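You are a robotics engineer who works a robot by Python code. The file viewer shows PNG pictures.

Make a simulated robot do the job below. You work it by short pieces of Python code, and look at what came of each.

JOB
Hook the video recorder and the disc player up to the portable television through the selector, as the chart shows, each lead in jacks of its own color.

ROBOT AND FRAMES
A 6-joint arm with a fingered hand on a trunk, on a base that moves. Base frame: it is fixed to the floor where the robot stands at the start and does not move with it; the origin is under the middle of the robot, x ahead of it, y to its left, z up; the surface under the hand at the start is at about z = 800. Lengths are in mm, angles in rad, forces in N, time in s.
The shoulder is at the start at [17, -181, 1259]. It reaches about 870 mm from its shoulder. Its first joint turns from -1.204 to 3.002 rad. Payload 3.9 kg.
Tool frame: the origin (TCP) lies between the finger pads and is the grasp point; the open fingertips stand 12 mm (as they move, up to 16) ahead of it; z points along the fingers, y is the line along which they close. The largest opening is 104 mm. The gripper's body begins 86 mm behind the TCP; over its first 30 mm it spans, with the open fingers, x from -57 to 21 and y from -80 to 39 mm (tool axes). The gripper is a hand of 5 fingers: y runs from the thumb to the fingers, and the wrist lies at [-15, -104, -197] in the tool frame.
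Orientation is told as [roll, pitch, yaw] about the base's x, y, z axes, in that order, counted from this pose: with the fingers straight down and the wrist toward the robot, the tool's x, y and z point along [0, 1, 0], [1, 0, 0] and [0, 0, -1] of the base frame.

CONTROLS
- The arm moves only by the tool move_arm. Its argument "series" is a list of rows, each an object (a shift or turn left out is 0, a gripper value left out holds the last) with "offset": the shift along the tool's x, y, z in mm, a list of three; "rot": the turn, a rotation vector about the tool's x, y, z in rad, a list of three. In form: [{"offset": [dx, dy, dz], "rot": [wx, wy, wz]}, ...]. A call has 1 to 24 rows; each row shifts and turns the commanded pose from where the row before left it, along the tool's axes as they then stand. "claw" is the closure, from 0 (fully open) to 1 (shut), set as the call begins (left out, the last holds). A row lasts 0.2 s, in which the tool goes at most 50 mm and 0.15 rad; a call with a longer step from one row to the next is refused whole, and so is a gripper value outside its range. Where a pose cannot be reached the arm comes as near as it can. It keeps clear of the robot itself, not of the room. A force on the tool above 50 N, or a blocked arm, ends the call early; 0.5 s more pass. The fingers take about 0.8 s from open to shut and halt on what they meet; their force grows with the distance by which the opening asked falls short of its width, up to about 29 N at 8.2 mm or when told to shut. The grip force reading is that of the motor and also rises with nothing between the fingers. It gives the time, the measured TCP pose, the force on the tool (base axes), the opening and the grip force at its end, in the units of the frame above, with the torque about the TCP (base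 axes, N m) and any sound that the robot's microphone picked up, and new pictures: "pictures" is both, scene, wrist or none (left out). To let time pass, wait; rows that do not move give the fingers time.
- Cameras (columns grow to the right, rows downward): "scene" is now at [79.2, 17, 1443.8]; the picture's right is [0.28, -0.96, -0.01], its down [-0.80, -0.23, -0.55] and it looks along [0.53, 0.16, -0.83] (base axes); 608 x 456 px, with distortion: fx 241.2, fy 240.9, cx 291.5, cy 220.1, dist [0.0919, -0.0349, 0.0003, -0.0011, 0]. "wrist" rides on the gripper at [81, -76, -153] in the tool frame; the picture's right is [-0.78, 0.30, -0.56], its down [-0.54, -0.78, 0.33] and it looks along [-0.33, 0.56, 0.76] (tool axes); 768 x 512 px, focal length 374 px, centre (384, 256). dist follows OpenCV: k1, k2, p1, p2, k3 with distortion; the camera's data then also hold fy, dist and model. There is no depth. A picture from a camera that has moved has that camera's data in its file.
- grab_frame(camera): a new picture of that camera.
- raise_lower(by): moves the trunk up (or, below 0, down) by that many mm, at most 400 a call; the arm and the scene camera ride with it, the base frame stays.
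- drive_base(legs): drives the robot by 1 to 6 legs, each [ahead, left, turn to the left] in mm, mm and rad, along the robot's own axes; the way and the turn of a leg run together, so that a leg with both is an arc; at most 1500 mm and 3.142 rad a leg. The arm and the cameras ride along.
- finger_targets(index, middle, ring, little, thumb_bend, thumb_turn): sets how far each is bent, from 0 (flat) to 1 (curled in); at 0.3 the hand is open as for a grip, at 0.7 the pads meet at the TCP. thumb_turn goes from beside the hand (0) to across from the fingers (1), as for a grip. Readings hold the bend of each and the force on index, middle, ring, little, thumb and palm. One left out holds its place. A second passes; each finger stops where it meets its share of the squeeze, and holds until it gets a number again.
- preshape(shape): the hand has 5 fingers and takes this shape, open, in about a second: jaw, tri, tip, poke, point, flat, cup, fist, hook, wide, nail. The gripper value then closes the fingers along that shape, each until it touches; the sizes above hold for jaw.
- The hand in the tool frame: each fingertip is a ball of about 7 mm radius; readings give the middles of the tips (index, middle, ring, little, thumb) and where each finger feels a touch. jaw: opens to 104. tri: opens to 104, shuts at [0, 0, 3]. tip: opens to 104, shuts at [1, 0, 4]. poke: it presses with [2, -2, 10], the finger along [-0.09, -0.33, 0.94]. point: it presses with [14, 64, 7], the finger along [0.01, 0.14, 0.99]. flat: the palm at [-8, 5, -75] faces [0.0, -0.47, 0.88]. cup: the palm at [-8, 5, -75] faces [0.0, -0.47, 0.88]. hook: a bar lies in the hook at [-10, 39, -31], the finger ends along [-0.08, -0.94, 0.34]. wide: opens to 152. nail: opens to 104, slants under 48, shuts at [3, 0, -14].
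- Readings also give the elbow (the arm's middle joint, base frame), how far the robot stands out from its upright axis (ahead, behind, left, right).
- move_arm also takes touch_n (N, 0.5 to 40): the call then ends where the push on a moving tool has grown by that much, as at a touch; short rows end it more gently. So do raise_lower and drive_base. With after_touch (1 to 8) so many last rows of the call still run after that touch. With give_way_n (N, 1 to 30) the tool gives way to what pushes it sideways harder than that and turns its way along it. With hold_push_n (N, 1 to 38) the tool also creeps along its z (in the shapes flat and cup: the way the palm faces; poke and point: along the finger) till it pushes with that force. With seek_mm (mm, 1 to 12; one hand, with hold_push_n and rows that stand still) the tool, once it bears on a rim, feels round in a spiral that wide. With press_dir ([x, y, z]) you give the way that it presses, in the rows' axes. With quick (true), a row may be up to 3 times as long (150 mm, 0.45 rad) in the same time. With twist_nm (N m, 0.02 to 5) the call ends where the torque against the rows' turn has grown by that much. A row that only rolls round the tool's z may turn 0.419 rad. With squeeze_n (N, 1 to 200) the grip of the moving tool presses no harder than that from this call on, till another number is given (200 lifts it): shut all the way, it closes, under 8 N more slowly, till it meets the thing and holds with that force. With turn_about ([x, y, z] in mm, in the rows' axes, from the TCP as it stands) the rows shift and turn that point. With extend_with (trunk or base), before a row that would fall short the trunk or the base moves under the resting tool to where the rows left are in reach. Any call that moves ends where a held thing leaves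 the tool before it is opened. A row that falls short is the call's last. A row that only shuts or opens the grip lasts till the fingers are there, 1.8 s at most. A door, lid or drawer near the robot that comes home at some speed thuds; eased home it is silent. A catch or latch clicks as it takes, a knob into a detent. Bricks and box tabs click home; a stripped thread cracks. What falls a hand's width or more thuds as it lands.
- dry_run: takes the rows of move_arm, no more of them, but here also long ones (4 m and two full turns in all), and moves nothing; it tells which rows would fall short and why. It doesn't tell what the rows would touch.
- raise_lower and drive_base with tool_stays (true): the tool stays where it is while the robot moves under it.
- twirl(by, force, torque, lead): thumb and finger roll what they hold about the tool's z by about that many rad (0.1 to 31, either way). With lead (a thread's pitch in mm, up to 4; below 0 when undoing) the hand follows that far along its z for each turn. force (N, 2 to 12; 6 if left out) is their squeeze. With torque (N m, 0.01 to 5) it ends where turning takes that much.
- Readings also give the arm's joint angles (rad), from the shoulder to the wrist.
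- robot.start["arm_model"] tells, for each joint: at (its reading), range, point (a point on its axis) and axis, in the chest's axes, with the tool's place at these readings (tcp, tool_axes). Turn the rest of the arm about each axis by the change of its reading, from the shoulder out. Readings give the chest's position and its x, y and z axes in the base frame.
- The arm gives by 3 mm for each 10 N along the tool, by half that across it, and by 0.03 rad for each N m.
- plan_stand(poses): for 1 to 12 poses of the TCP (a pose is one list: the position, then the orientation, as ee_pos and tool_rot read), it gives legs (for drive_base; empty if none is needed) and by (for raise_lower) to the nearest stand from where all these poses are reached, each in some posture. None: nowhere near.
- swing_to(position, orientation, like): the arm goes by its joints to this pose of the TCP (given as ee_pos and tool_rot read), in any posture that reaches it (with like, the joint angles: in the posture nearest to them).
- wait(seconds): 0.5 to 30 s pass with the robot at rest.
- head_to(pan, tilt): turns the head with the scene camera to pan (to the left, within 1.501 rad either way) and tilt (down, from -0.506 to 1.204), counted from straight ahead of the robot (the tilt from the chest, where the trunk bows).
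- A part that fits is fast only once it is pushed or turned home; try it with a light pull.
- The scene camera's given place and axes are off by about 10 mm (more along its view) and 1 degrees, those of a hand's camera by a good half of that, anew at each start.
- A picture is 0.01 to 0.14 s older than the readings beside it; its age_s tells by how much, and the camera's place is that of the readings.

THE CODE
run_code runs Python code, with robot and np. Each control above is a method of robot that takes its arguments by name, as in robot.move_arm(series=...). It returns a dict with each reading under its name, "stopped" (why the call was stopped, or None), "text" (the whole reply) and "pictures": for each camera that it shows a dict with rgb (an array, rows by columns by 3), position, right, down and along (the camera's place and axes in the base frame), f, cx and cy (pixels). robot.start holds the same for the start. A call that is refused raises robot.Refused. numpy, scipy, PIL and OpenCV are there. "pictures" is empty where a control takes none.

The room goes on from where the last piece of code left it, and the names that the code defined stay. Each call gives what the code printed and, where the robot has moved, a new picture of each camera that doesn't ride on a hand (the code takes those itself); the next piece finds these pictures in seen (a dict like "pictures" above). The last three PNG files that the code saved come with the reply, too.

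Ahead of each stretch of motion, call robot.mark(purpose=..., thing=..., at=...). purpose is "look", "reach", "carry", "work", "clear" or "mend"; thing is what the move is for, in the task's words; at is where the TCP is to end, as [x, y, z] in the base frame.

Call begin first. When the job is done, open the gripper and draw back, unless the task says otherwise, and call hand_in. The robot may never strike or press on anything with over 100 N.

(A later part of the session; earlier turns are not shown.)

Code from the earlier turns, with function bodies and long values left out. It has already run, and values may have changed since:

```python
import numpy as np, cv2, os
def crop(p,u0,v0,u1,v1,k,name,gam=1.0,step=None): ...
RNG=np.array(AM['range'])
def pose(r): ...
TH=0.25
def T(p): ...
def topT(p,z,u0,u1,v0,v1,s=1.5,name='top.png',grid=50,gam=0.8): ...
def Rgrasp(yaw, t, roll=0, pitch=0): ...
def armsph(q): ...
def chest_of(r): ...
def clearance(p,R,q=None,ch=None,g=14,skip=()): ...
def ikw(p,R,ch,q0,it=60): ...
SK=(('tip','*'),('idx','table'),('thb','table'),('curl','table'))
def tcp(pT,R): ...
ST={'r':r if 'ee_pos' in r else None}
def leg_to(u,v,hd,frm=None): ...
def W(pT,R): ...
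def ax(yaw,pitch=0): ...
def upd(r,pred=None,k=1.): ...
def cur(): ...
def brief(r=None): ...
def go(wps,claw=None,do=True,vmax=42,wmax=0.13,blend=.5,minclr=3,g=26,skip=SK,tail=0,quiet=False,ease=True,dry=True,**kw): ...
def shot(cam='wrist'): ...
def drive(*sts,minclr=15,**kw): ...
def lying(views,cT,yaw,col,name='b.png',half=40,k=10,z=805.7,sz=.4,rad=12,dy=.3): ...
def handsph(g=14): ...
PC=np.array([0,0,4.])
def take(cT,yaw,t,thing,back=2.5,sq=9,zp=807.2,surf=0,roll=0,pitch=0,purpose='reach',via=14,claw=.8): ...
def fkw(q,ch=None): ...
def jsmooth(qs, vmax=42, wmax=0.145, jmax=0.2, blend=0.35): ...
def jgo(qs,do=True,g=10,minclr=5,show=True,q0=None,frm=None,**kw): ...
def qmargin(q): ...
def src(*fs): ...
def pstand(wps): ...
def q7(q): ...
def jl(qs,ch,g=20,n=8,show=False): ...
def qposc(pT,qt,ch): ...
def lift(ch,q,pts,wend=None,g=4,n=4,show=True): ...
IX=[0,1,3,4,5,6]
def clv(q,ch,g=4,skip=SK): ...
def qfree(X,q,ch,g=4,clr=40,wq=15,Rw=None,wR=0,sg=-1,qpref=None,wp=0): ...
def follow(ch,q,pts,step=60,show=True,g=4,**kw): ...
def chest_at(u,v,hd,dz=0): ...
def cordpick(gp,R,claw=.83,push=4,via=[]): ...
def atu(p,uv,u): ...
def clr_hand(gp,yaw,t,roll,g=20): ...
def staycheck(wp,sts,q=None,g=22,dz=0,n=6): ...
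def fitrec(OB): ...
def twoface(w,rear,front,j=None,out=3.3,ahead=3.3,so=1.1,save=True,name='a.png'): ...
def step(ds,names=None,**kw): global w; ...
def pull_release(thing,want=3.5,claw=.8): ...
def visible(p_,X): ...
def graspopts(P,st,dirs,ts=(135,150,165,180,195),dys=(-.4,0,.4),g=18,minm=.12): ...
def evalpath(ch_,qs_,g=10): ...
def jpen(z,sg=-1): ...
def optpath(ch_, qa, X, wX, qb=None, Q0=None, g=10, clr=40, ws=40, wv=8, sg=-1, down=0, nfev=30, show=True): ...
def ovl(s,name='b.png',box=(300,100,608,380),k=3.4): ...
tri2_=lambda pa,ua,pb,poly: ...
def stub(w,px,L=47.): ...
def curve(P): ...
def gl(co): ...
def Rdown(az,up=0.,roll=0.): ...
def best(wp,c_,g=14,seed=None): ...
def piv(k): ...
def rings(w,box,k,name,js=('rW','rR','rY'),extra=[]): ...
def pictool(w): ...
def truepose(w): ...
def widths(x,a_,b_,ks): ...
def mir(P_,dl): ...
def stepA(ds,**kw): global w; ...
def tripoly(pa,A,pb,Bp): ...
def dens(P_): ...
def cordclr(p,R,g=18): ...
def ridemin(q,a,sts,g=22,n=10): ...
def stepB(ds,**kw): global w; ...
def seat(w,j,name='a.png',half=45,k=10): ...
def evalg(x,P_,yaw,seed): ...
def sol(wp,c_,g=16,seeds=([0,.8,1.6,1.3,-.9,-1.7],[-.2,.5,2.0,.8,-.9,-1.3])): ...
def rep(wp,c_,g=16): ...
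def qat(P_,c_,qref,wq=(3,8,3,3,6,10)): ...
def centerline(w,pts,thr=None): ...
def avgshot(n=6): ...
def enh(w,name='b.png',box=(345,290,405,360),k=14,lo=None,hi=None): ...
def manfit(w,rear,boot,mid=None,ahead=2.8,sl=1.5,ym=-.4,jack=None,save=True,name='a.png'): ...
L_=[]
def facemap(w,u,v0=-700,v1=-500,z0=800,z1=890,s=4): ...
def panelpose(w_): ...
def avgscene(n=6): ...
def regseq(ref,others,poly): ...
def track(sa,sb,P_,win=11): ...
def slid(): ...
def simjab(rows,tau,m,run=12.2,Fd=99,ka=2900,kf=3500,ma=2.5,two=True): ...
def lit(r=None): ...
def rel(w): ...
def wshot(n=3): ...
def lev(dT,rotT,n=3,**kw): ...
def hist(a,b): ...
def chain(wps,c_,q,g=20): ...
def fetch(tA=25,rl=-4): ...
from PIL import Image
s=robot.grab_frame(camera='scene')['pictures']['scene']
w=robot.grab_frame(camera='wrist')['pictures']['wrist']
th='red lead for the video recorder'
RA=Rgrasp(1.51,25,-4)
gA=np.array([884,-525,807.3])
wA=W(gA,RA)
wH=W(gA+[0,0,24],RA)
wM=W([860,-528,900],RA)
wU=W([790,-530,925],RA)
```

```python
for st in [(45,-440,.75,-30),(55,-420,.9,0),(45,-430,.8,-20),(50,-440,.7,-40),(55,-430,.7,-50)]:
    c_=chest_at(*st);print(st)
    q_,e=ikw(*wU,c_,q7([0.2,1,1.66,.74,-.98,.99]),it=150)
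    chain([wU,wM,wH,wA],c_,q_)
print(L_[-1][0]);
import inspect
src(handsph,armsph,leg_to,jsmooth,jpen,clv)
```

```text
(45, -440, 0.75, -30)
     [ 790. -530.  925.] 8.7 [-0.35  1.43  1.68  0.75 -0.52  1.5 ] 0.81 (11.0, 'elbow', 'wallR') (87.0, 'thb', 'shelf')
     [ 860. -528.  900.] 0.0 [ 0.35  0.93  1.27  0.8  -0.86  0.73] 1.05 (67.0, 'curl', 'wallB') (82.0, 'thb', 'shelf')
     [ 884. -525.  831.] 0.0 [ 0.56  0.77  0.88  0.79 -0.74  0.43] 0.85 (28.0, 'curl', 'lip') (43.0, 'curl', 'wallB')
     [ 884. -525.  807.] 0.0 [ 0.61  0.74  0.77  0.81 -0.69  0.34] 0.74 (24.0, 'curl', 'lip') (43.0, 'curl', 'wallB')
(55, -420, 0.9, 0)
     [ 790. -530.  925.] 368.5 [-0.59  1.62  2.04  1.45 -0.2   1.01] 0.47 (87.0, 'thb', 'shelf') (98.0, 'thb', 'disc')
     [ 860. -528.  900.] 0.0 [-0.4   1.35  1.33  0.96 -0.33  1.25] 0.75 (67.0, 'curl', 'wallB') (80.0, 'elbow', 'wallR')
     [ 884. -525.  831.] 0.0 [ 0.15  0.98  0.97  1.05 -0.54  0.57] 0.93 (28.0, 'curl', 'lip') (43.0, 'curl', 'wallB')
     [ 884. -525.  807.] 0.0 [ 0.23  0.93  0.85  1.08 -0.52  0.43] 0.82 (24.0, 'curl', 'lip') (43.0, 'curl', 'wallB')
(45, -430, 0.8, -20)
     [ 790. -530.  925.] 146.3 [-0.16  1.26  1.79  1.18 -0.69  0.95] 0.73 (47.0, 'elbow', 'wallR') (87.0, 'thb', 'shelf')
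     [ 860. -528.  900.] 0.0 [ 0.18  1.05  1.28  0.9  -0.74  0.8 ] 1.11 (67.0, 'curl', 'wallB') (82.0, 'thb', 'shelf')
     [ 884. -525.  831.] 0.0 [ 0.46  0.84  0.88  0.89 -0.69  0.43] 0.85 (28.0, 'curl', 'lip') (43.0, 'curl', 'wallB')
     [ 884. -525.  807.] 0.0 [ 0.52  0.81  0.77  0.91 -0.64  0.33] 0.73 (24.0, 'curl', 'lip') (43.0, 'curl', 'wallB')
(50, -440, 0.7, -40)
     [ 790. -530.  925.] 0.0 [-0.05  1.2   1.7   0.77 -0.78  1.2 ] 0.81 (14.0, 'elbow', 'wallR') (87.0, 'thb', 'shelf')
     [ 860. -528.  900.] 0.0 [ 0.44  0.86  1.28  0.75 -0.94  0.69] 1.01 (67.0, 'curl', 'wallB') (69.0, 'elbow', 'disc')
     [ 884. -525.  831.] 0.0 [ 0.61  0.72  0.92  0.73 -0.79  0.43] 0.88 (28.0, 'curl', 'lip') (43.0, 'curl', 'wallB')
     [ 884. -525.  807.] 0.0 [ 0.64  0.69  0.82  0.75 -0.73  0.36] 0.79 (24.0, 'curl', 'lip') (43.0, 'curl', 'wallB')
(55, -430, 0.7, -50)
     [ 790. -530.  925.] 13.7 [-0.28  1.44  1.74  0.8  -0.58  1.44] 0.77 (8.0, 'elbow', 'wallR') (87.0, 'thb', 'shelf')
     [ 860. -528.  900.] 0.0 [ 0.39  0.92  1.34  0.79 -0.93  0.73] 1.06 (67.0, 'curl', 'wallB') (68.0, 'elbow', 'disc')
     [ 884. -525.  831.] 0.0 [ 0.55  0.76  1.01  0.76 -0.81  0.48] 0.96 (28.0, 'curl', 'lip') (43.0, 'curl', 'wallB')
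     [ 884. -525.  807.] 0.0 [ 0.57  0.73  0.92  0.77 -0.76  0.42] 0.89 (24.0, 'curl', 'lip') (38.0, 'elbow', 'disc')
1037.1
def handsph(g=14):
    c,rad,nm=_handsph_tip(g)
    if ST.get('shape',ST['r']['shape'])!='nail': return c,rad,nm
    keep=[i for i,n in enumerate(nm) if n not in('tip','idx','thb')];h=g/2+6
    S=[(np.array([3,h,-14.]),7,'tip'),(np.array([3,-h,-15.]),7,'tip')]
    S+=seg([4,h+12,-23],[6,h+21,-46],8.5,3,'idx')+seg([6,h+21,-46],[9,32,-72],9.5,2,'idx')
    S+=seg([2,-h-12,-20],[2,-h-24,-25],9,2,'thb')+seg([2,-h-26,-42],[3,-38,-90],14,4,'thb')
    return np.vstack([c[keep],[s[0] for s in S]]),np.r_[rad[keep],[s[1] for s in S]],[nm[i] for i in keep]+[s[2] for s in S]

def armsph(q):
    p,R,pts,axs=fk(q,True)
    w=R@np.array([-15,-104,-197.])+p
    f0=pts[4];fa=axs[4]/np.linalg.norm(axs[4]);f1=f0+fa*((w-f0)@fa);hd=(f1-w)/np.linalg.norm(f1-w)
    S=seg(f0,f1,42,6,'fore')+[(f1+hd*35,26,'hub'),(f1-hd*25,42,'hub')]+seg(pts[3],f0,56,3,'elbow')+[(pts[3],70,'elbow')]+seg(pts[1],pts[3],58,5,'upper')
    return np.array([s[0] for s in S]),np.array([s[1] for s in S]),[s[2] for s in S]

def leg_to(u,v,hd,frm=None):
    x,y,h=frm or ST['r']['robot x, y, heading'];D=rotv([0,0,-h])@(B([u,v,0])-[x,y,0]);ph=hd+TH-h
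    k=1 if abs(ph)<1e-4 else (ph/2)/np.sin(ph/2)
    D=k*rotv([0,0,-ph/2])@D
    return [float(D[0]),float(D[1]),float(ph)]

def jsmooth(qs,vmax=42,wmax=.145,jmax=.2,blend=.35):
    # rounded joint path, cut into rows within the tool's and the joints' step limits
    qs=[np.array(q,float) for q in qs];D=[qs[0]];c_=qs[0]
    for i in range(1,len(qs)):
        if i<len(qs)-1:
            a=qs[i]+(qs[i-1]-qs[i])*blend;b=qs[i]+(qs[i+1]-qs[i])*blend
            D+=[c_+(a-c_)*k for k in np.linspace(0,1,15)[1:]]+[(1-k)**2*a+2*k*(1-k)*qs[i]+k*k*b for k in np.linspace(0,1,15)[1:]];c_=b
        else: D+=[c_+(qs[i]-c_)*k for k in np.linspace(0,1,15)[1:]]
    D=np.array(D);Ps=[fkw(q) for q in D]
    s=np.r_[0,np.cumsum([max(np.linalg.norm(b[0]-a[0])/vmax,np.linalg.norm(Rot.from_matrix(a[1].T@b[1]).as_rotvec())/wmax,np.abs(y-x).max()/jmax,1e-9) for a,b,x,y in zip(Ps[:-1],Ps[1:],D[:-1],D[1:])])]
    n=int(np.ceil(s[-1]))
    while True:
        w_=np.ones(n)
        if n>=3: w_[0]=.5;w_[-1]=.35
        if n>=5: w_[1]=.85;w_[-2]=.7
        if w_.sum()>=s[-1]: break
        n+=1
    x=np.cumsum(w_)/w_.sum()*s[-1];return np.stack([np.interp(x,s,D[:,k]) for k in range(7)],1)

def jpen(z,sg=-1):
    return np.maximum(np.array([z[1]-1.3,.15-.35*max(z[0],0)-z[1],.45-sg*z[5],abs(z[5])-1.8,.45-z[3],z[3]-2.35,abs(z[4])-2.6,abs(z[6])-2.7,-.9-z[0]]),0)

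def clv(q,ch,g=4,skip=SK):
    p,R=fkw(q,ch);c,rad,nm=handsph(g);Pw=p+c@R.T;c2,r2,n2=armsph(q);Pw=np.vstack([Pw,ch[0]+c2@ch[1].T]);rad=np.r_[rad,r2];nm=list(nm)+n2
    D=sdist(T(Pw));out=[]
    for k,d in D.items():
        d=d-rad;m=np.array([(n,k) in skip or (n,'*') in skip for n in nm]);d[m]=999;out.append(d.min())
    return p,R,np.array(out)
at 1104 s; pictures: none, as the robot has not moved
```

```python
for st in [(45,-440,.68,0),(48,-440,.8,0),(45,-440,.68,-45)]:
    c_=chest_at(*st);print(st)
    q_,e=ikw(*wM,c_,q7([0.5,.8,1.3,.74,-.98,.7]),it=150)
    chain([W([830,-530,950],RA),wM,wH,wA,wM,W([810,-530,925],RA)],c_,q_)
for st in [(0,-420,.35,0),(0,-400,.35,0),(-10,-400,.4,0)]:
    c_=chest_at(*st);print(st)
    q_,e=ikw(*wU,c_,q7([0.5,.6,1.3,.3,-.98,.7]),it=150)
    q_=chain([W([830,-530,950],RA),W([800,-530,950],RA)],c_,q_)
    cD=chest_of(ST['r']);p_,R_=fkw(q_,cD);print('   at D',T(p_+R_@PC).round(),clearance(p_,R_,q_,cD,20,SK)[:3])
```

```text
(45, -440, 0.68, 0)
     [ 830. -530.  950.] 0.0 [ 0.35  0.87  1.4   0.73 -0.97  0.77] 1.0 (94.0, 'elbow', 'wallR') (96.0, 'thb', 'shelf')
     [ 860. -528.  900.] 0.0 [ 0.52  0.74  1.1   0.7  -0.87  0.55] 0.92 (67.0, 'curl', 'wallB') (82.0, 'thb', 'shelf')
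     [ 884. -525.  831.] 0.0 [ 0.83  0.62  0.49  0.78 -0.65  0.13] 0.46 (28.0, 'curl', 'lip') (43.0, 'curl', 'wallB')
     [ 884. -525.  807.] 36.2 [ 0.92  0.6   0.3   0.83 -0.56 -0.01] 0.27 (24.0, 'curl', 'lip') (43.0, 'curl', 'wallB')
     [ 860. -528.  900.] 10.0 [ 0.57  0.86  0.73 -2.05  0.74 -3.  ] 0.0 (67.0, 'curl', 'wallB') (82.0, 'thb', 'shelf')
     [ 810. -530.  925.] 0.0 [ 0.28  1.03  1.12 -2.03  0.76 -2.71] 0.3 (56.0, 'elbow', 'wallR') (87.0, 'thb', 'shelf')
(48, -440, 0.8, 0)
     [ 830. -530.  950.] 0.0 [-0.13  1.26  1.51  0.87 -0.64  1.17] 1.0 (38.0, 'elbow', 'wallR') (96.0, 'thb', 'shelf')
     [ 860. -528.  900.] 0.0 [ 0.21  0.97  1.24  0.83 -0.75  0.77] 1.05 (67.0, 'curl', 'wallB') (82.0, 'thb', 'shelf')
     [ 884. -525.  831.] 0.0 [ 0.5   0.79  0.8   0.86 -0.65  0.38] 0.77 (28.0, 'curl', 'lip') (43.0, 'curl', 'wallB')
     [ 884. -525.  807.] 0.0 [ 0.58  0.75  0.65  0.91 -0.6   0.24] 0.61 (24.0, 'curl', 'lip') (43.0, 'curl', 'wallB')
     [ 860. -528.  900.] 0.0 [ 0.21  0.97  1.24  0.83 -0.75  0.77] 1.05 (67.0, 'curl', 'wallB') (82.0, 'thb', 'shelf')
     [ 810. -530.  925.] 0.0 [-0.28  1.29  1.56  0.76 -0.54  1.35] 0.87 (27.0, 'elbow', 'wallR') (87.0, 'thb', 'shelf')
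(45, -440, 0.68, -45)
     [ 830. -530.  950.] 0.0 [ 0.37  0.97  1.5   0.79 -1.03  0.84] 0.97 (77.0, 'elbow', 'wallR') (84.0, 'elbow', 'disc')
     [ 860. -528.  900.] 0.0 [ 0.51  0.82  1.24  0.72 -0.97  0.64] 1.0 (63.0, 'elbow', 'disc') (67.0, 'curl', 'wallB')
     [ 884. -525.  831.] 0.0 [ 0.68  0.69  0.87  0.71 -0.8   0.39] 0.83 (28.0, 'curl', 'lip') (43.0, 'curl', 'wallB')
     [ 884. -525.  807.] 0.0 [ 0.71  0.66  0.76  0.73 -0.74  0.31] 0.73 (24.0, 'curl', 'lip') (43.0, 'curl', 'wallB')
     [ 860. -528.  900.] 0.0 [ 0.51  0.82  1.24  0.72 -0.97  0.64] 1.0 (63.0, 'elbow', 'disc') (67.0, 'curl', 'wallB')
     [ 810. -530.  925.] 0.0 [ 0.23  1.01  1.58  0.77 -0.95  0.94] 0.94 (55.0, 'elbow', 'wallR') (84.0, 'elbow', 'disc')
(0, -420, 0.35, 0)
     [ 830. -530.  950.] 0.0 [ 1.26  0.32  0.29  0.49 -0.79  0.08] 0.26 (96.0, 'thb', 'shelf') (97.0, 'curl', 'wallB')
     [ 800. -530.  950.] 0.0 [ 0.93  0.34  0.88  0.46 -1.02  0.29] 0.66 (96.0, 'thb', 'shelf') (99.0, 'cam', 'tv')
   at D [ 563. -667.  951.] [(69.0, 'thb', 'disc'), (104.0, 'wrist', 'wallR'), (191.0, 'palm', 'table')]
(0, -400, 0.35, 0)
     [ 830. -530.  950.] 1.1 [ 1.28  0.35  0.24  0.53 -0.78  0.02] 0.21 (96.0, 'thb', 'shelf') (97.0, 'curl', 'wallB')
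     [ 800. -530.  950.] 886.4 [ 1.9   0.8   0.09  2.22 -2.01 -3.  ] 0.0 (-24.0, 'hub', 'wallR') (96.0, 'thb', 'shelf')
   at D [ 375. -732. 1509.] [(-130.0, 'wrist', 'wallR'), (428.0, 'cam', 'disc'), (516.0, 'elbow', 'table')]
(-10, -400, 0.4, 0)
     [ 830. -530.  950.] 5.2 [ 1.23  0.4   0.32  0.55 -0.81  0.05] 0.28 (96.0, 'thb', 'shelf') (97.0, 'curl', 'wallB')
     [ 800. -530.  950.] 0.0 [ 0.92  0.43  0.86  0.54 -1.01  0.26] 0.76 (96.0, 'thb', 'shelf') (99.0, 'cam', 'tv')
   at D [ 547. -726.  951.] [(53.0, 'palm', 'wallR'), (68.0, 'thb', 'disc'), (190.0, 'palm', 'table')]
at 1104 s; pictures: none, as the robot has not moved
```

```python
def stay2(wp,a,b,q,n=6,dz=0):
    for k in np.linspace(0,1,n):
        s_=np.array(a)+(np.array(b)-np.array(a))*k;ch_=chest_at(*s_,dz);q,e=ikw(*wp,ch_,q,it=150);print('   ',s_.round(2),round(e,1),q[IX].round(2),round(qmargin(q),2),clearance(*wp,q,ch_,20,SK)[0])
    return q
G_=(48,-430,.8);Sc=(8,-415,.38)
wU=W([818,-530,935],RA)
c_=chest_at(*Sc);q_,e=ikw(*wU,c_,q7([0.9,.35,.9,.46,-1,.3]),it=150);qU=q_
cD=chest_of(ST['r']);p_,R_=fkw(q_,cD);print('   at D',T(p_+R_@PC).round(),clearance(p_,R_,q_,cD,20,SK)[:3])
q_=stay2(wU,Sc,G_,q_)
chain([wM,wH,wA],chest_at(*G_),q_)
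print('set-down')
chain([W([740,-530,930],Rgrasp(1.8,20)),W([660,-530,925],Rgrasp(2.1,15)),W([590,-530,920],Rgrasp(2.3,10)),W([530,-530,899],Rgrasp(2.45,5))],c_,qU)
```

```text
at D [ 560. -697.  936.] [(53.0, 'thb', 'disc'), (79.0, 'wrist', 'wallR'), (175.0, 'palm', 'table')]
    [   8.   -415.      0.38] 0.0 [ 0.95  0.37  0.79  0.5  -0.96  0.25] 0.71 (90.0, 'thb', 'shelf')
    [  16.   -418.      0.46] 0.0 [ 0.78  0.49  1.01  0.55 -1.01  0.37] 0.77 (90.0, 'thb', 'shelf')
    [  24.   -421.      0.55] 0.0 [ 0.62  0.63  1.18  0.62 -1.02  0.5 ] 0.85 (90.0, 'thb', 'shelf')
    [  32.   -424.      0.63] 0.0 [ 0.43  0.79  1.32  0.71 -0.97  0.65] 0.94 (90.0, 'thb', 'shelf')
    [  40.   -427.      0.72] 0.0 [ 0.17  1.    1.44  0.8  -0.84  0.87] 1.06 (76.0, 'elbow', 'wallR')
    [  48.  -430.     0.8] 0.0 [-0.33  1.37  1.54  0.82 -0.48  1.37] 0.82 (35.0, 'elbow', 'wallR')
     [ 860. -528.  900.] 0.0 [ 0.19  1.    1.23  0.87 -0.73  0.76] 1.06 (67.0, 'curl', 'wallB') (82.0, 'thb', 'shelf')
     [ 884. -525.  831.] 0.0 [ 0.49  0.81  0.79  0.9  -0.65  0.36] 0.76 (28.0, 'curl', 'lip') (43.0, 'curl', 'wallB')
     [ 884. -525.  807.] 0.0 [ 0.58  0.77  0.63  0.95 -0.6   0.21] 0.6 (24.0, 'curl', 'lip') (43.0, 'curl', 'wallB')
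set-down
     [ 740. -530.  930.] 0.0 [ 0.74  0.45  1.19  0.66 -1.27  0.11] 0.7 (67.0, 'thb', 'disc') (81.0, 'idx', 'shelf')
     [ 660. -530.  925.] 0.0 [ 0.51  0.54  1.54  0.85 -1.41 -0.03] 0.6 (43.0, 'idx', 'disc') (74.0, 'idx', 'shelf')
     [ 590. -530.  920.] 0.0 [ 0.3   0.63  1.83  0.94 -1.43 -0.07] 0.58 (38.0, 'idx', 'disc') (80.0, 'elbow', 'wallR')
     [ 530. -530.  899.] 0.0 [ 0.08  0.7   2.04  0.96 -1.35 -0.13] 0.47 (17.0, 'idx', 'disc') (42.0, 'elbow', 'wallR')
at 1104 s; pictures: none, as the robot has not moved
```

```python
G_=(50,-432,.77);Sc=(8,-415,.38)
wU=W([820,-530,932],RA)
c_=chest_at(*Sc);qU,e=ikw(*wU,c_,q7([0.9,.35,.9,.46,-1,.3]),it=150)
q_=stay2(wU,Sc,G_,qU)
chain([wM,wH,wA],chest_at(*G_),q_)
q0=np.array(ST['r']['joint angles'])
q1=qat(np.array([400,-590,965.]),chest_of(ST['r']),(q0+(qU-q0)*.3)[IX])
ps=jgo([q1,qU],do=False,g=20)
print(ridemin(qU,(-164,-334,.057),[Sc]))
```

```text
[   8.   -415.      0.38] 0.0 [ 0.96  0.37  0.75  0.5  -0.94  0.23] 0.71 (89.0, 'thb', 'shelf')
    [  16.4  -418.4     0.46] 0.0 [ 0.8   0.48  0.98  0.55 -1.    0.35] 0.76 (89.0, 'thb', 'shelf')
    [  24.8  -421.8     0.54] 0.0 [ 0.64  0.6   1.15  0.61 -1.01  0.47] 0.83 (89.0, 'thb', 'shelf')
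    [  33.2  -425.2     0.61] 0.0 [ 0.47  0.75  1.29  0.68 -0.98  0.62] 0.91 (89.0, 'thb', 'shelf')
    [  41.6  -428.6     0.69] 0.0 [ 0.25  0.92  1.42  0.76 -0.89  0.81] 1.01 (87.0, 'elbow', 'wallR')
    [  50.   -432.      0.77] 0.0 [-0.08  1.17  1.52  0.82 -0.67  1.11] 0.99 (43.0, 'elbow', 'wallR')
     [ 860. -528.  900.] 0.0 [ 0.26  0.93  1.22  0.82 -0.77  0.72] 1.03 (67.0, 'curl', 'wallB') (82.0, 'thb', 'shelf')
     [ 884. -525.  831.] 0.0 [ 0.54  0.77  0.78  0.86 -0.66  0.34] 0.74 (28.0, 'curl', 'lip') (43.0, 'curl', 'wallB')
     [ 884. -525.  807.] 0.0 [ 0.63  0.73  0.61  0.91 -0.61  0.19] 0.57 (24.0, 'curl', 'lip') (43.0, 'curl', 'wallB')
rows 16 [(38.0, 'idx', 'disc', 0), (66.0, 'idx', 'p_dW', 0), (66.0, 'idx', 'p_dY', 0), (79.0, 'wrist', 'wallR', 14)]
   [ 376.   -572.    928.     -0.32    7.     -9.  ] [ 0.11  0.48  2.03  0.83 -1.06 -1.18]
   [ 411.   -600.    951.     -0.58   13.    -16.  ] [ 0.23  0.47  1.94  0.72 -1.06 -0.9 ]
   [ 448.   -631.    947.     -0.84   17.    -26.  ] [ 0.36  0.45  1.75  0.67 -1.04 -0.68]
   [ 481.  -657.   940.    -1.1   19.   -37. ] [ 0.49  0.44  1.54  0.63 -1.02 -0.48]
   [ 509.   -677.    934.     -1.37   18.    -49.  ] [ 0.62  0.42  1.32  0.6  -1.   -0.29]
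   [ 534.   -691.    931.     -1.62   14.    -61.  ] [ 0.75  0.4   1.1   0.56 -0.98 -0.08]
   [ 553.   -697.    931.     -1.85    8.    -72.  ] [ 0.89  0.38  0.88  0.52 -0.95  0.12]
   [ 562.   -698.    933.     -1.96    4.    -77.  ] [ 0.96  0.37  0.75  0.5  -0.94  0.23]
every row is in reach
(35.0, 'tip', 'disc')
at 1104 s; pictures: scene
```

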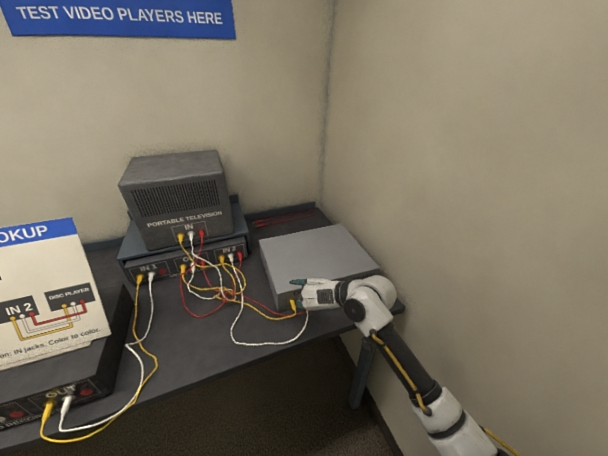

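```python
robot.mark(purpose='reach',thing=th,at=wA[0].tolist())
r=jgo([q1,qU],g=20,show=False,claw=.8)
print(r['shape'],r['bend'],r['fingertips'])
```

```text
rows 16 [(38.0, 'idx', 'disc', 0), (66.0, 'idx', 'p_dW', 0), (66.0, 'idx', 'p_dY', 0), (79.0, 'wrist', 'wallR', 14)]
t 1108.2 | pinch [ 565.2 -697.5  932.3] F [ 0.2 -0.4 -0.9] gap 18.8 grip 0.1 ff [0.1, 0.0, 0.0, 0.1, 0.1, 0.0] q [ 0.95  0.36  0.8   0.48 -0.96  0.26]
   >> stops so far: 2
   miss [ 3.4  0.3 -0.5]
tip [0.6, 0.93, 0.95, 0.96, 0.63, 1.0] [[0.5, 18.5, 4.3], [-8.9, -4.5, -47.3], [-24.8, -7.5, -55.3], [-36.2, -8.6, -60.4], [0.4, -17.7, 2.8]]
at 1108 s; pictures: scene
```

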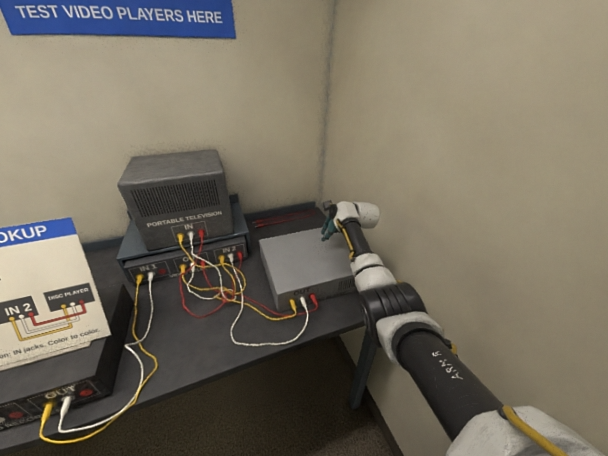

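```python
r=drive(Sc);ST['est']=pose(ST['r'])
w=shot();Image.fromarray(w['rgb']).save('a.png')
im=topT(w,802,740,960,-870,-440,s=2.5,name='b.png')
```

```text
ride (35.0, 'tip', 'disc')
t 1110.5 | pinch [ 815.8 -530.   933.5] F [ 0.4  0.4 -0.4] gap 18.8 grip 0.1 ff [0.1, 0.1, 0.0, 0.0, 0.0, 0.1] q [ 0.95  0.36  0.8   0.48 -0.96  0.26]
   >> stops so far: 2
   base [   6. -414.] 0.373
at 1111 s; pictures: scene, a.png, b.png
```

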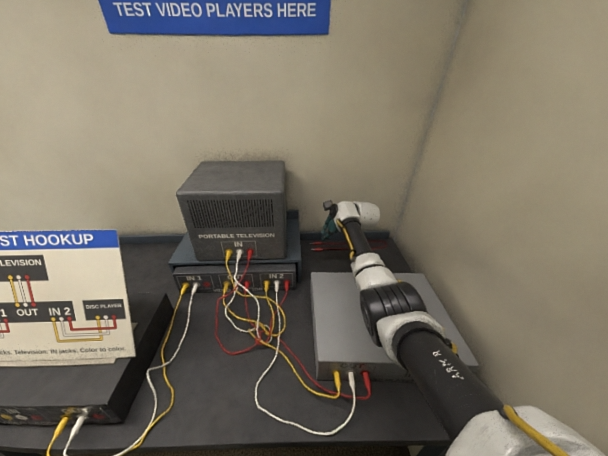

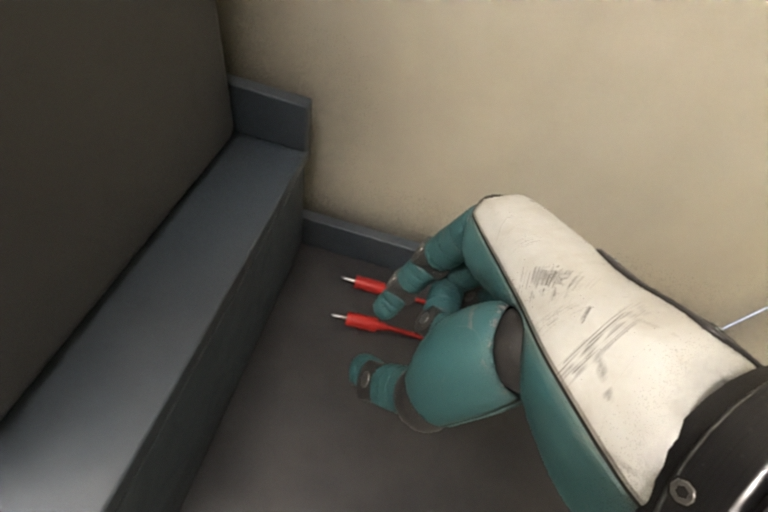

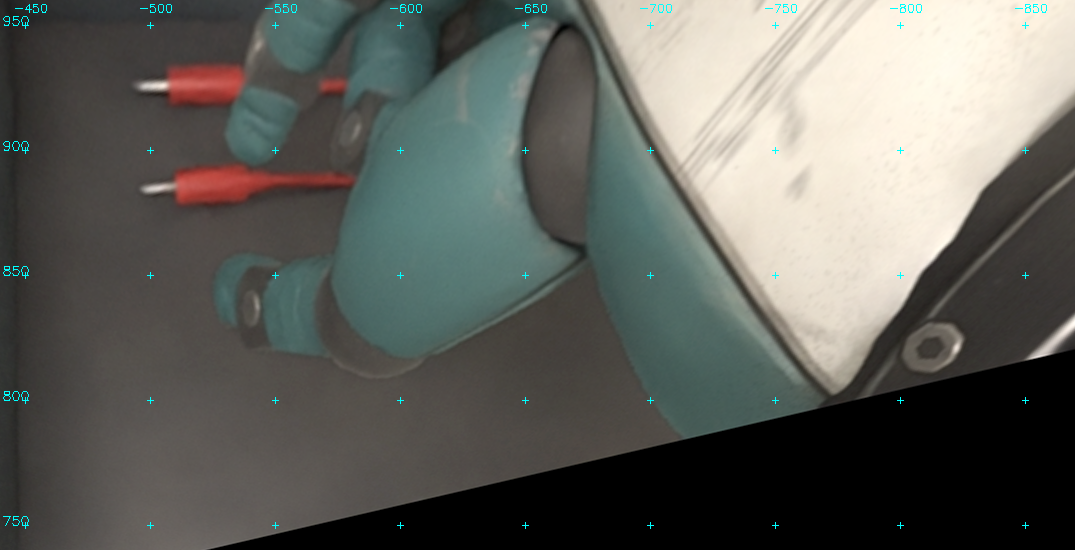

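```python
c,yw=lying([w],np.array([885,-523,805.7]),1.6,'R')
wU=cur();q_=stay2(wU,(6,-414,.373),(49,-432,.76),np.array(ST['r']['joint angles']))
```

```text
lying [ 884.1 -524.7  805.8] yaw 1.642 pitch -0.018 n [43]
    [   6.   -414.      0.37] 0.0 [ 0.96  0.37  0.77  0.49 -0.95  0.25] 0.7 (89.0, 'thb', 'shelf')
    [  14.6  -417.6     0.45] 0.0 [ 0.8   0.47  1.    0.54 -1.01  0.36] 0.75 (89.0, 'thb', 'shelf')
    [  23.2  -421.2     0.53] 0.0 [ 0.64  0.6   1.17  0.6  -1.02  0.48] 0.82 (89.0, 'thb', 'shelf')
    [  31.8  -424.8     0.61] 0.0 [ 0.47  0.74  1.31  0.67 -0.99  0.63] 0.9 (89.0, 'thb', 'shelf')
    [  40.4  -428.4     0.68] 0.0 [ 0.25  0.91  1.43  0.75 -0.9   0.81] 1.0 (87.0, 'elbow', 'wallR')
    [  49.   -432.      0.76] 0.0 [-0.07  1.16  1.53  0.81 -0.7   1.11] 0.98 (42.0, 'elbow', 'wallR')
at 1111 s; pictures: b.png
```

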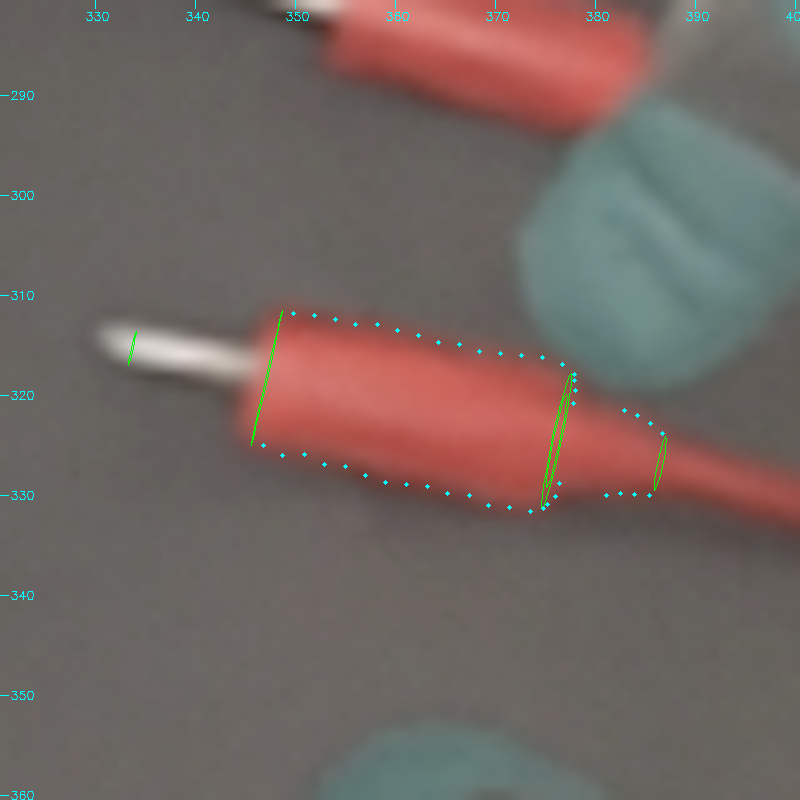

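```python
G_=(49,-432,.76)
for t_,ro in [(25,-4),(25,0),(30,-4),(25,-8)]:
    RA=Rgrasp(1.64,t_,ro);gA=c-2.5*ax(1.64);gA[2]=807.3;print(t_,ro)
    chain([W([860,-528,900],RA),W(gA+[0,0,24],RA),W(gA,RA)],chest_at(*G_),q_)
```

```text
25 -4
     [ 860. -528.  900.] 0.0 [ 0.36  0.93  1.13  1.01 -0.81  0.42] 1.05 (64.0, 'curl', 'wallB') (79.0, 'idx', 'shelf')
     [ 884. -527.  831.] 0.0 [ 0.77  0.77  0.47  1.07 -0.71 -0.13] 0.44 (25.0, 'curl', 'lip') (40.0, 'curl', 'wallB')
     [ 884. -527.  807.] 14.3 [ 0.69  0.75  0.54  1.08 -0.66 -0.09] 0.5 (21.0, 'curl', 'lip') (40.0, 'curl', 'wallB')
25 0
     [ 860. -528.  900.] 0.0 [ 0.45  0.91  1.05  1.   -0.91  0.38] 1.02 (63.0, 'curl', 'wallB') (79.0, 'idx', 'shelf')
     [ 884. -527.  831.] 12.5 [ 1.08  0.74  0.07  1.02 -0.71 -0.34] 0.03 (22.0, 'curl', 'lip') (38.0, 'curl', 'wallB')
     [ 884. -527.  807.] 29.8 [ 1.04  0.72  0.07  1.07 -0.71 -0.37] 0.03 (19.0, 'curl', 'lip') (38.0, 'curl', 'wallB')
30 -4
     [ 860. -528.  900.] 0.0 [ 0.35  0.95  1.09  1.16 -0.77  0.35] 1.05 (64.0, 'curl', 'wallB') (80.0, 'idx', 'shelf')
     [ 884. -527.  831.] 13.9 [ 0.82  0.78  0.38  1.23 -0.74 -0.26] 0.35 (24.0, 'curl', 'lip') (40.0, 'curl', 'wallB')
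     [ 884. -527.  807.] 39.1 [ 0.71  0.76  0.49  1.26 -0.72 -0.21] 0.45 (21.0, 'curl', 'lip') (40.0, 'curl', 'wallB')
25 -8
     [ 860. -528.  900.] 0.0 [ 0.28  0.94  1.19  0.99 -0.71  0.47] 1.04 (66.0, 'curl', 'wallB') (79.0, 'idx', 'shelf')
     [ 884. -527.  831.] 0.0 [ 0.6   0.78  0.68  1.09 -0.65 -0.02] 0.64 (28.0, 'curl', 'lip') (42.0, 'curl', 'wallB')
     [ 884. -527.  807.] 2.6 [ 0.75  0.75  0.42  1.19 -0.61 -0.27] 0.39 (23.0, 'curl', 'lip') (42.0, 'curl', 'wallB')
at 1111 s; pictures: none, as the robot has not moved
```

```python
RA=Rgrasp(1.6,25,-4);gA=c-2.5*ax(1.64);gA[2]=807.3
for st in [(49,-432,.73,-50),(49,-432,.7,-55),(49,-425,.73,-50)]:
    print(st);q2=stay2(wU,(6,-414,.373),st[:3],np.array(ST['r']['joint angles']),n=3)
    q2=chain([W([870,-528,930],RA)],chest_at(*st[:3]),q2)
    chain([W([870,-528,880],RA),W(gA+[0,0,24],RA),W(gA,RA),W([870,-530,880],RA),W([825,-530,930],RA)],chest_at(*st),q2)
    chain([W([825,-530,930],RA)],chest_at(*Sc,st[3]),qU)
```

```text
(49, -432, 0.73, -50)
    [   6.   -414.      0.37] 0.0 [ 0.96  0.37  0.77  0.49 -0.95  0.25] 0.7 (89.0, 'thb', 'shelf')
    [  27.5  -423.      0.55] 0.0 [ 0.58  0.64  1.22  0.62 -1.02  0.53] 0.84 (89.0, 'elbow', 'disc')
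    [  49.   -432.      0.73] 0.0 [ 0.06  1.06  1.51  0.79 -0.79  0.99] 1.0 (55.0, 'elbow', 'wallR')
     [ 870. -528.  930.] 0.0 [ 0.47  0.89  1.12  0.9  -0.9   0.45] 1.05 (55.0, 'curl', 'wallB') (85.0, 'idx', 'shelf')
     [ 870. -528.  880.] 0.0 [ 0.45  0.92  1.17  0.93 -0.89  0.49] 1.08 (55.0, 'curl', 'wallB') (70.0, 'curl', 'lip')
     [ 884. -527.  831.] 0.0 [ 0.59  0.81  0.91  0.92 -0.81  0.28] 0.88 (26.0, 'curl', 'lip') (41.0, 'curl', 'wallB')
     [ 884. -527.  807.] 0.0 [ 0.63  0.78  0.81  0.94 -0.77  0.2 ] 0.78 (22.0, 'curl', 'lip') (41.0, 'curl', 'wallB')
     [ 870. -530.  880.] 0.0 [ 0.45  0.92  1.17  0.94 -0.88  0.49] 1.08 (55.0, 'curl', 'wallB') (70.0, 'curl', 'lip')
     [ 825. -530.  930.] 0.0 [ 0.08  1.22  1.54  1.02 -0.77  0.89] 0.98 (41.0, 'elbow', 'wallR') (87.0, 'idx', 'shelf')
     [ 825. -530.  930.] 0.0 [ 1.05  0.41  0.82  0.57 -1.09  0.16] 0.78 (87.0, 'idx', 'shelf') (100.0, 'curl', 'wallB')
(49, -432, 0.7, -55)
    [   6.   -414.      0.37] 0.0 [ 0.96  0.37  0.77  0.49 -0.95  0.25] 0.7 (89.0, 'thb', 'shelf')
    [  27.5  -423.      0.54] 0.0 [ 0.61  0.61  1.21  0.6  -1.03  0.51] 0.83 (89.0, 'elbow', 'disc')
    [  49.  -432.     0.7] 0.0 [ 0.16  0.97  1.49  0.75 -0.86  0.91] 1.02 (68.0, 'elbow', 'wallR')
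     [ 870. -528.  930.] 0.0 [ 0.54  0.83  1.09  0.86 -0.93  0.41] 1.02 (55.0, 'curl', 'wallB') (85.0, 'idx', 'shelf')
     [ 870. -528.  880.] 0.0 [ 0.53  0.87  1.15  0.89 -0.93  0.46] 1.05 (55.0, 'curl', 'wallB') (64.0, 'elbow', 'disc')
     [ 884. -527.  831.] 0.0 [ 0.65  0.77  0.9   0.88 -0.84  0.26] 0.86 (26.0, 'curl', 'lip') (41.0, 'curl', 'wallB')
     [ 884. -527.  807.] 0.0 [ 0.68  0.74  0.8   0.9  -0.79  0.19] 0.77 (22.0, 'curl', 'lip') (41.0, 'curl', 'wallB')
     [ 870. -530.  880.] 0.0 [ 0.52  0.87  1.15  0.89 -0.93  0.46] 1.06 (55.0, 'curl', 'wallB') (65.0, 'elbow', 'disc')
     [ 825. -530.  930.] 0.0 [ 0.22  1.12  1.52  0.97 -0.89  0.8 ] 0.99 (54.0, 'elbow', 'wallR') (87.0, 'idx', 'shelf')
     [ 825. -530.  930.] 0.0 [ 1.05  0.41  0.84  0.57 -1.1   0.17] 0.78 (87.0, 'idx', 'shelf') (100.0, 'curl', 'wallB')
(49, -425, 0.73, -50)
    [   6.   -414.      0.37] 0.0 [ 0.96  0.37  0.77  0.49 -0.95  0.25] 0.7 (89.0, 'thb', 'shelf')
    [  27.5  -419.5     0.55] 0.0 [ 0.58  0.65  1.22  0.63 -1.02  0.53] 0.85 (89.0, 'thb', 'shelf')
    [  49.   -425.      0.73] 0.0 [ 0.03  1.08  1.51  0.81 -0.77  1.  ] 1.0 (56.0, 'elbow', 'wallR')
     [ 870. -528.  930.] 0.0 [ 0.46  0.9   1.12  0.93 -0.89  0.44] 1.06 (55.0, 'curl', 'wallB') (85.0, 'idx', 'shelf')
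     [ 870. -528.  880.] 0.0 [ 0.44  0.93  1.17  0.95 -0.88  0.48] 1.09 (55.0, 'curl', 'wallB') (70.0, 'curl', 'lip')
     [ 884. -527.  831.] 0.0 [ 0.59  0.83  0.91  0.94 -0.81  0.27] 0.87 (26.0, 'curl', 'lip') (41.0, 'curl', 'wallB')
     [ 884. -527.  807.] 0.0 [ 0.62  0.79  0.81  0.96 -0.77  0.18] 0.77 (22.0, 'curl', 'lip') (41.0, 'curl', 'wallB')
     [ 870. -530.  880.] 0.0 [ 0.44  0.94  1.16  0.96 -0.88  0.48] 1.09 (55.0, 'curl', 'wallB') (70.0, 'curl', 'lip')
     [ 825. -530.  930.] 0.0 [ 0.04  1.26  1.53  1.06 -0.73  0.89] 0.98 (42.0, 'elbow', 'wallR') (87.0, 'idx', 'shelf')
     [ 825. -530.  930.] 0.0 [ 1.05  0.41  0.82  0.57 -1.09  0.16] 0.78 (87.0, 'idx', 'shelf') (100.0, 'curl', 'wallB')
at 1111 s; pictures: none, as the robot has not moved
```

```python
G_=(48,-432,.7)
robot.mark(purpose='reach',thing=th,at=tcp(gA,RA).tolist())
r=drive(G_,tool_stays=True);ST['est']=pose(r)
assert not r['stopped']
r=upd(robot.raise_lower(by=-55));brief();print(r['chest position'])
```

```text
t 1113.8 | pinch [ 814.  -533.3  932.9] F [ 0.4  0.2 -0.1] gap 18.8 grip 0.1 ff [0.0, 0.0, 0.0, 0.0, 0.0, 0.0] q [ 0.17  0.97  1.5   0.74 -0.88  0.91]
   >> stops so far: 2
   base [  43. -434.] 0.697
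t 1115.1 | pinch [ 812.9 -533.6  877.8] F [-0.1  0.2 -0.7] gap 18.8 grip 0.1 ff [0.0, 0.0, 0.0, 0.0, 0.1, 0.0] q [ 0.14  1.02  1.54  0.76 -0.85  0.96]
   >> stops so far: 2
[147.6, -418.4, 1203.8]
at 1115 s; pictures: scene
```

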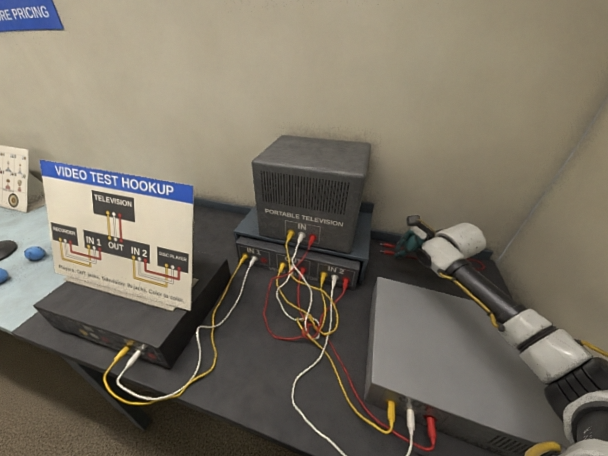

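```python
w=shot();c,yw=lying([w],c,1.64,'R');Image.fromarray(w['rgb']).save('a.png')
RA=Rgrasp(1.61,25,-4);gA=c-2.5*ax(yw);gA[2]=807.3
chain([W(gA+[-25,0,55],RA),W(gA+[0,0,22],RA),W(gA,RA)],chest_of(ST['r']),np.array(ST['r']['joint angles']))
ps=go([W(gA+[-15,0,55],RA),W(gA+[0,0,22],RA)],do=False,g=20)
```

```text
lying [ 884.1 -521.9  805.8] yaw 1.622 pitch -0.015 n [33]
     [ 859. -524.  862.] 0.0 [ 0.5   0.85  1.15  0.88 -0.9   0.44] 1.02 (57.0, 'elbow', 'disc') (64.0, 'curl', 'lip')
     [ 884. -524.  829.] 0.0 [ 0.71  0.75  0.82  0.88 -0.84  0.19] 0.78 (25.0, 'curl', 'lip') (41.0, 'curl', 'wallB')
     [ 884. -524.  807.] 0.0 [ 0.75  0.73  0.71  0.9  -0.79  0.11] 0.67 (22.0, 'curl', 'lip') (41.0, 'curl', 'wallB')
rows 4 ik err 0.0 jump 0.3 q end [ 0.71  0.75  0.    0.82  0.88 -0.84  0.19] [(25.0, 'curl', 'lip', 3), (41.0, 'curl', 'wallB', 3), (57.0, 'elbow', 'disc', 1), (84.0, 'idx', 'shelf', 0)]
every row is in reach
at 1115 s; pictures: scene, b.png, a.png
```

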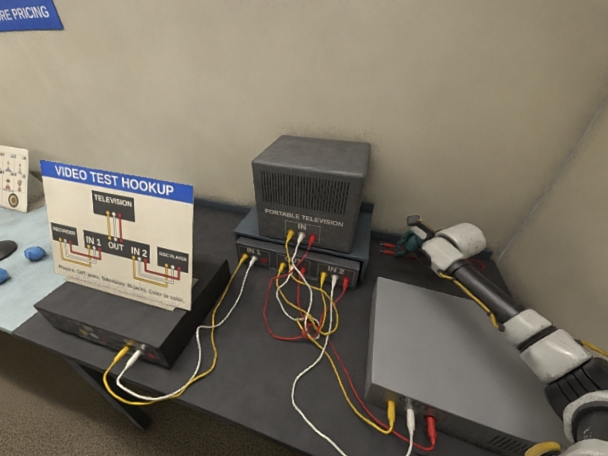

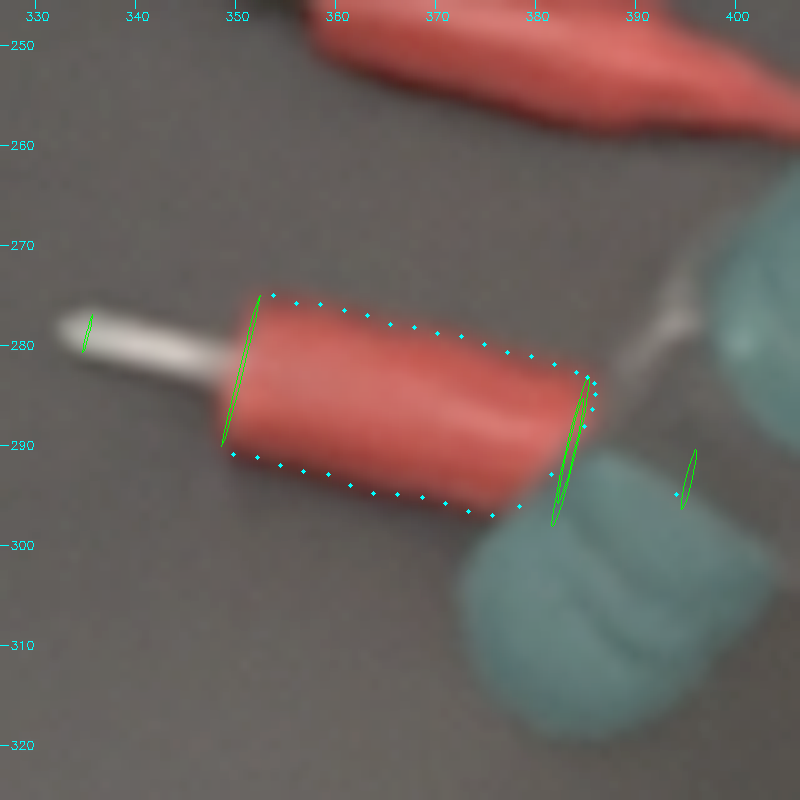

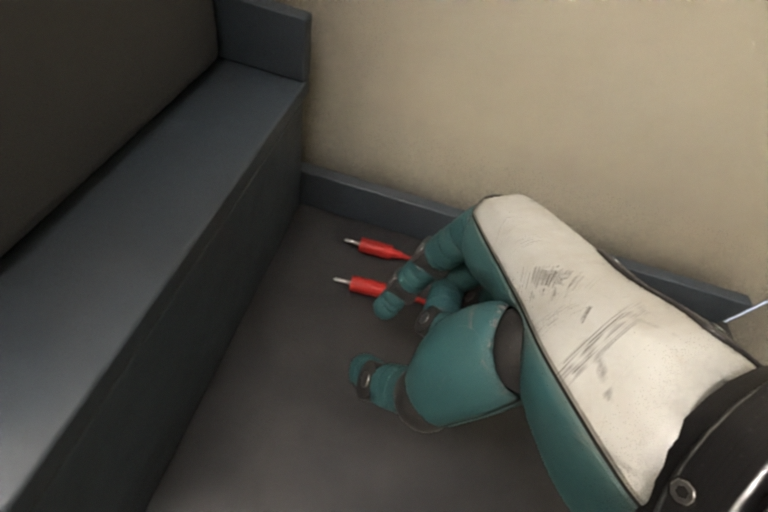

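```python
gA=c-4.5*ax(yw);gA[2]=807.3
r=go([W(gA+[-15,0,55],RA),W(gA+[0,0,22],RA)],g=20,vmax=30,tail=1)
w=shot();c,yw=lying([w],c,yw,'R');off=T(truepose(w)[0]-cur()[0]);print(off);Image.fromarray(w['rgb']).save('a.png')
```

```text
rows 5 ik err 0.0 jump 0.23 q end [ 0.71  0.76  0.    0.81  0.89 -0.84  0.18] [(24.0, 'curl', 'lip', 4), (41.0, 'curl', 'wallB', 4), (56.0, 'elbow', 'disc', 1), (81.0, 'elbow', 'wallR', 0)]
t 1117.4 | pinch [ 883.8 -524.8  830.3] F [-0.   0.2  0.6] gap 18.8 grip 0.1 ff [0.1, 0.1, 0.0, 0.1, 0.0, 0.0] q [ 0.67  0.76  0.88  0.87 -0.86  0.24]
   >> stops so far: 2
lying [ 884.4 -524.   806.4] yaw 1.684 pitch 0.061 n [44]
[ 0.3   -0.92   0.025]
at 1117 s; pictures: scene, b.png, a.png
```

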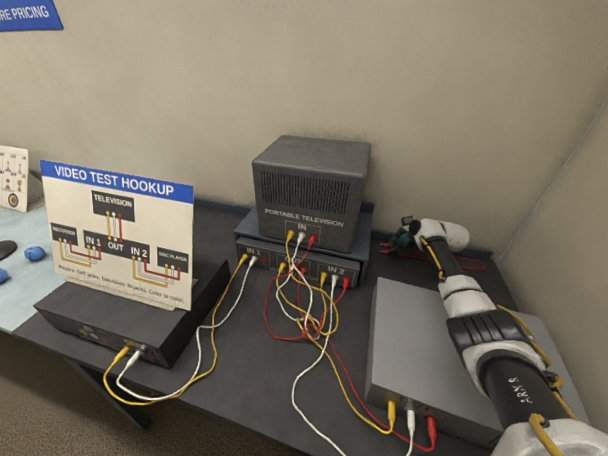

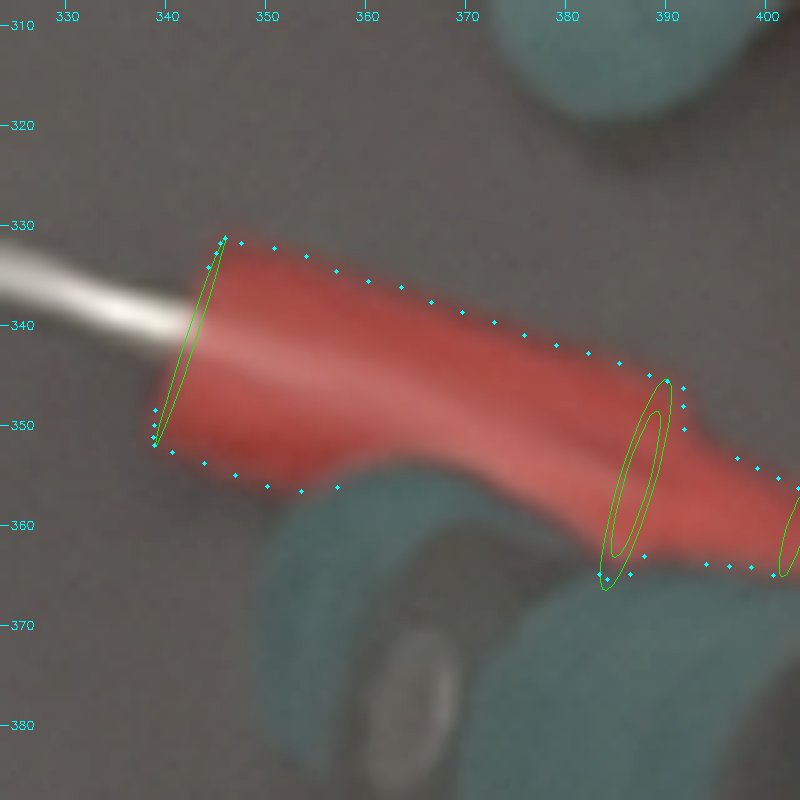

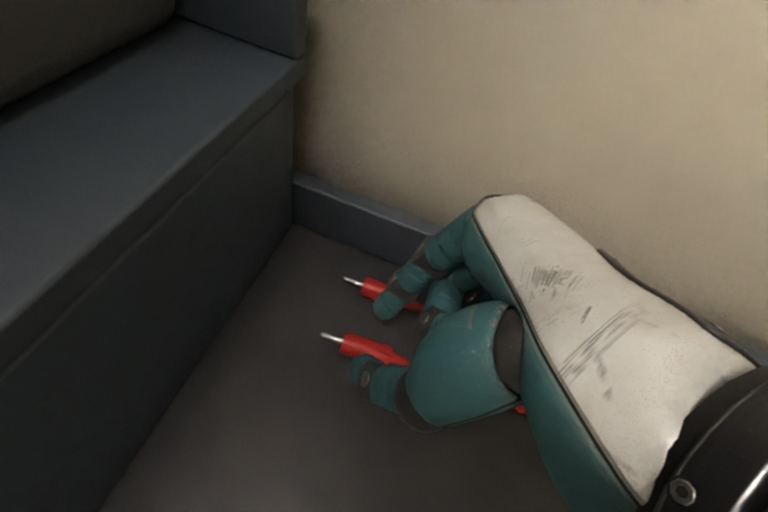

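```python
c=np.array([884.3,-523.2,805.8])
r=take(c-off*[1,1,0],1.63,25,th,back=4,zp=807.3,via=10,roll=-4,sq=10)
w=shot();Image.fromarray(w['rgb']).save('a.png');crop(w,320,290,420,380,9,'b.png',.8,step=5)
```

```text
t 1118.2 | pinch [ 884.2 -527.6  810.7] F [-1.  -1.8  4.6] gap 18.6 grip 0.1 ff [0.0, 0.0, 0.0, 0.1, 4.8, 0.0] q [ 0.73  0.74  0.76  0.9  -0.81  0.13]
   >> touch: [-, -, -, -, [-5.1, -20.4, 12.2]]
   >> stops so far: 2
   miss [-0.  -1.3  3.4]
t 1119.7 | pinch [ 884.5 -526.3  810.3] F [0.6 0.  4. ] gap 2.9 grip 5.0 ff [5.9, 0.0, 0.0, 0.1, 6.2, 0.1] q [ 0.74  0.74  0.74  0.92 -0.81  0.1 ]
   >> touch: [[-0.1, 4.1, 6.2], -, -, -, [-0.8, -8.4, 6.1]]
   >> stops so far: 2
hand [ 2.1 -0.6  8.9] [0.91 0.   0.42] (3.5, 4.0)
at 1120 s; pictures: scene, a.png, b.png
```

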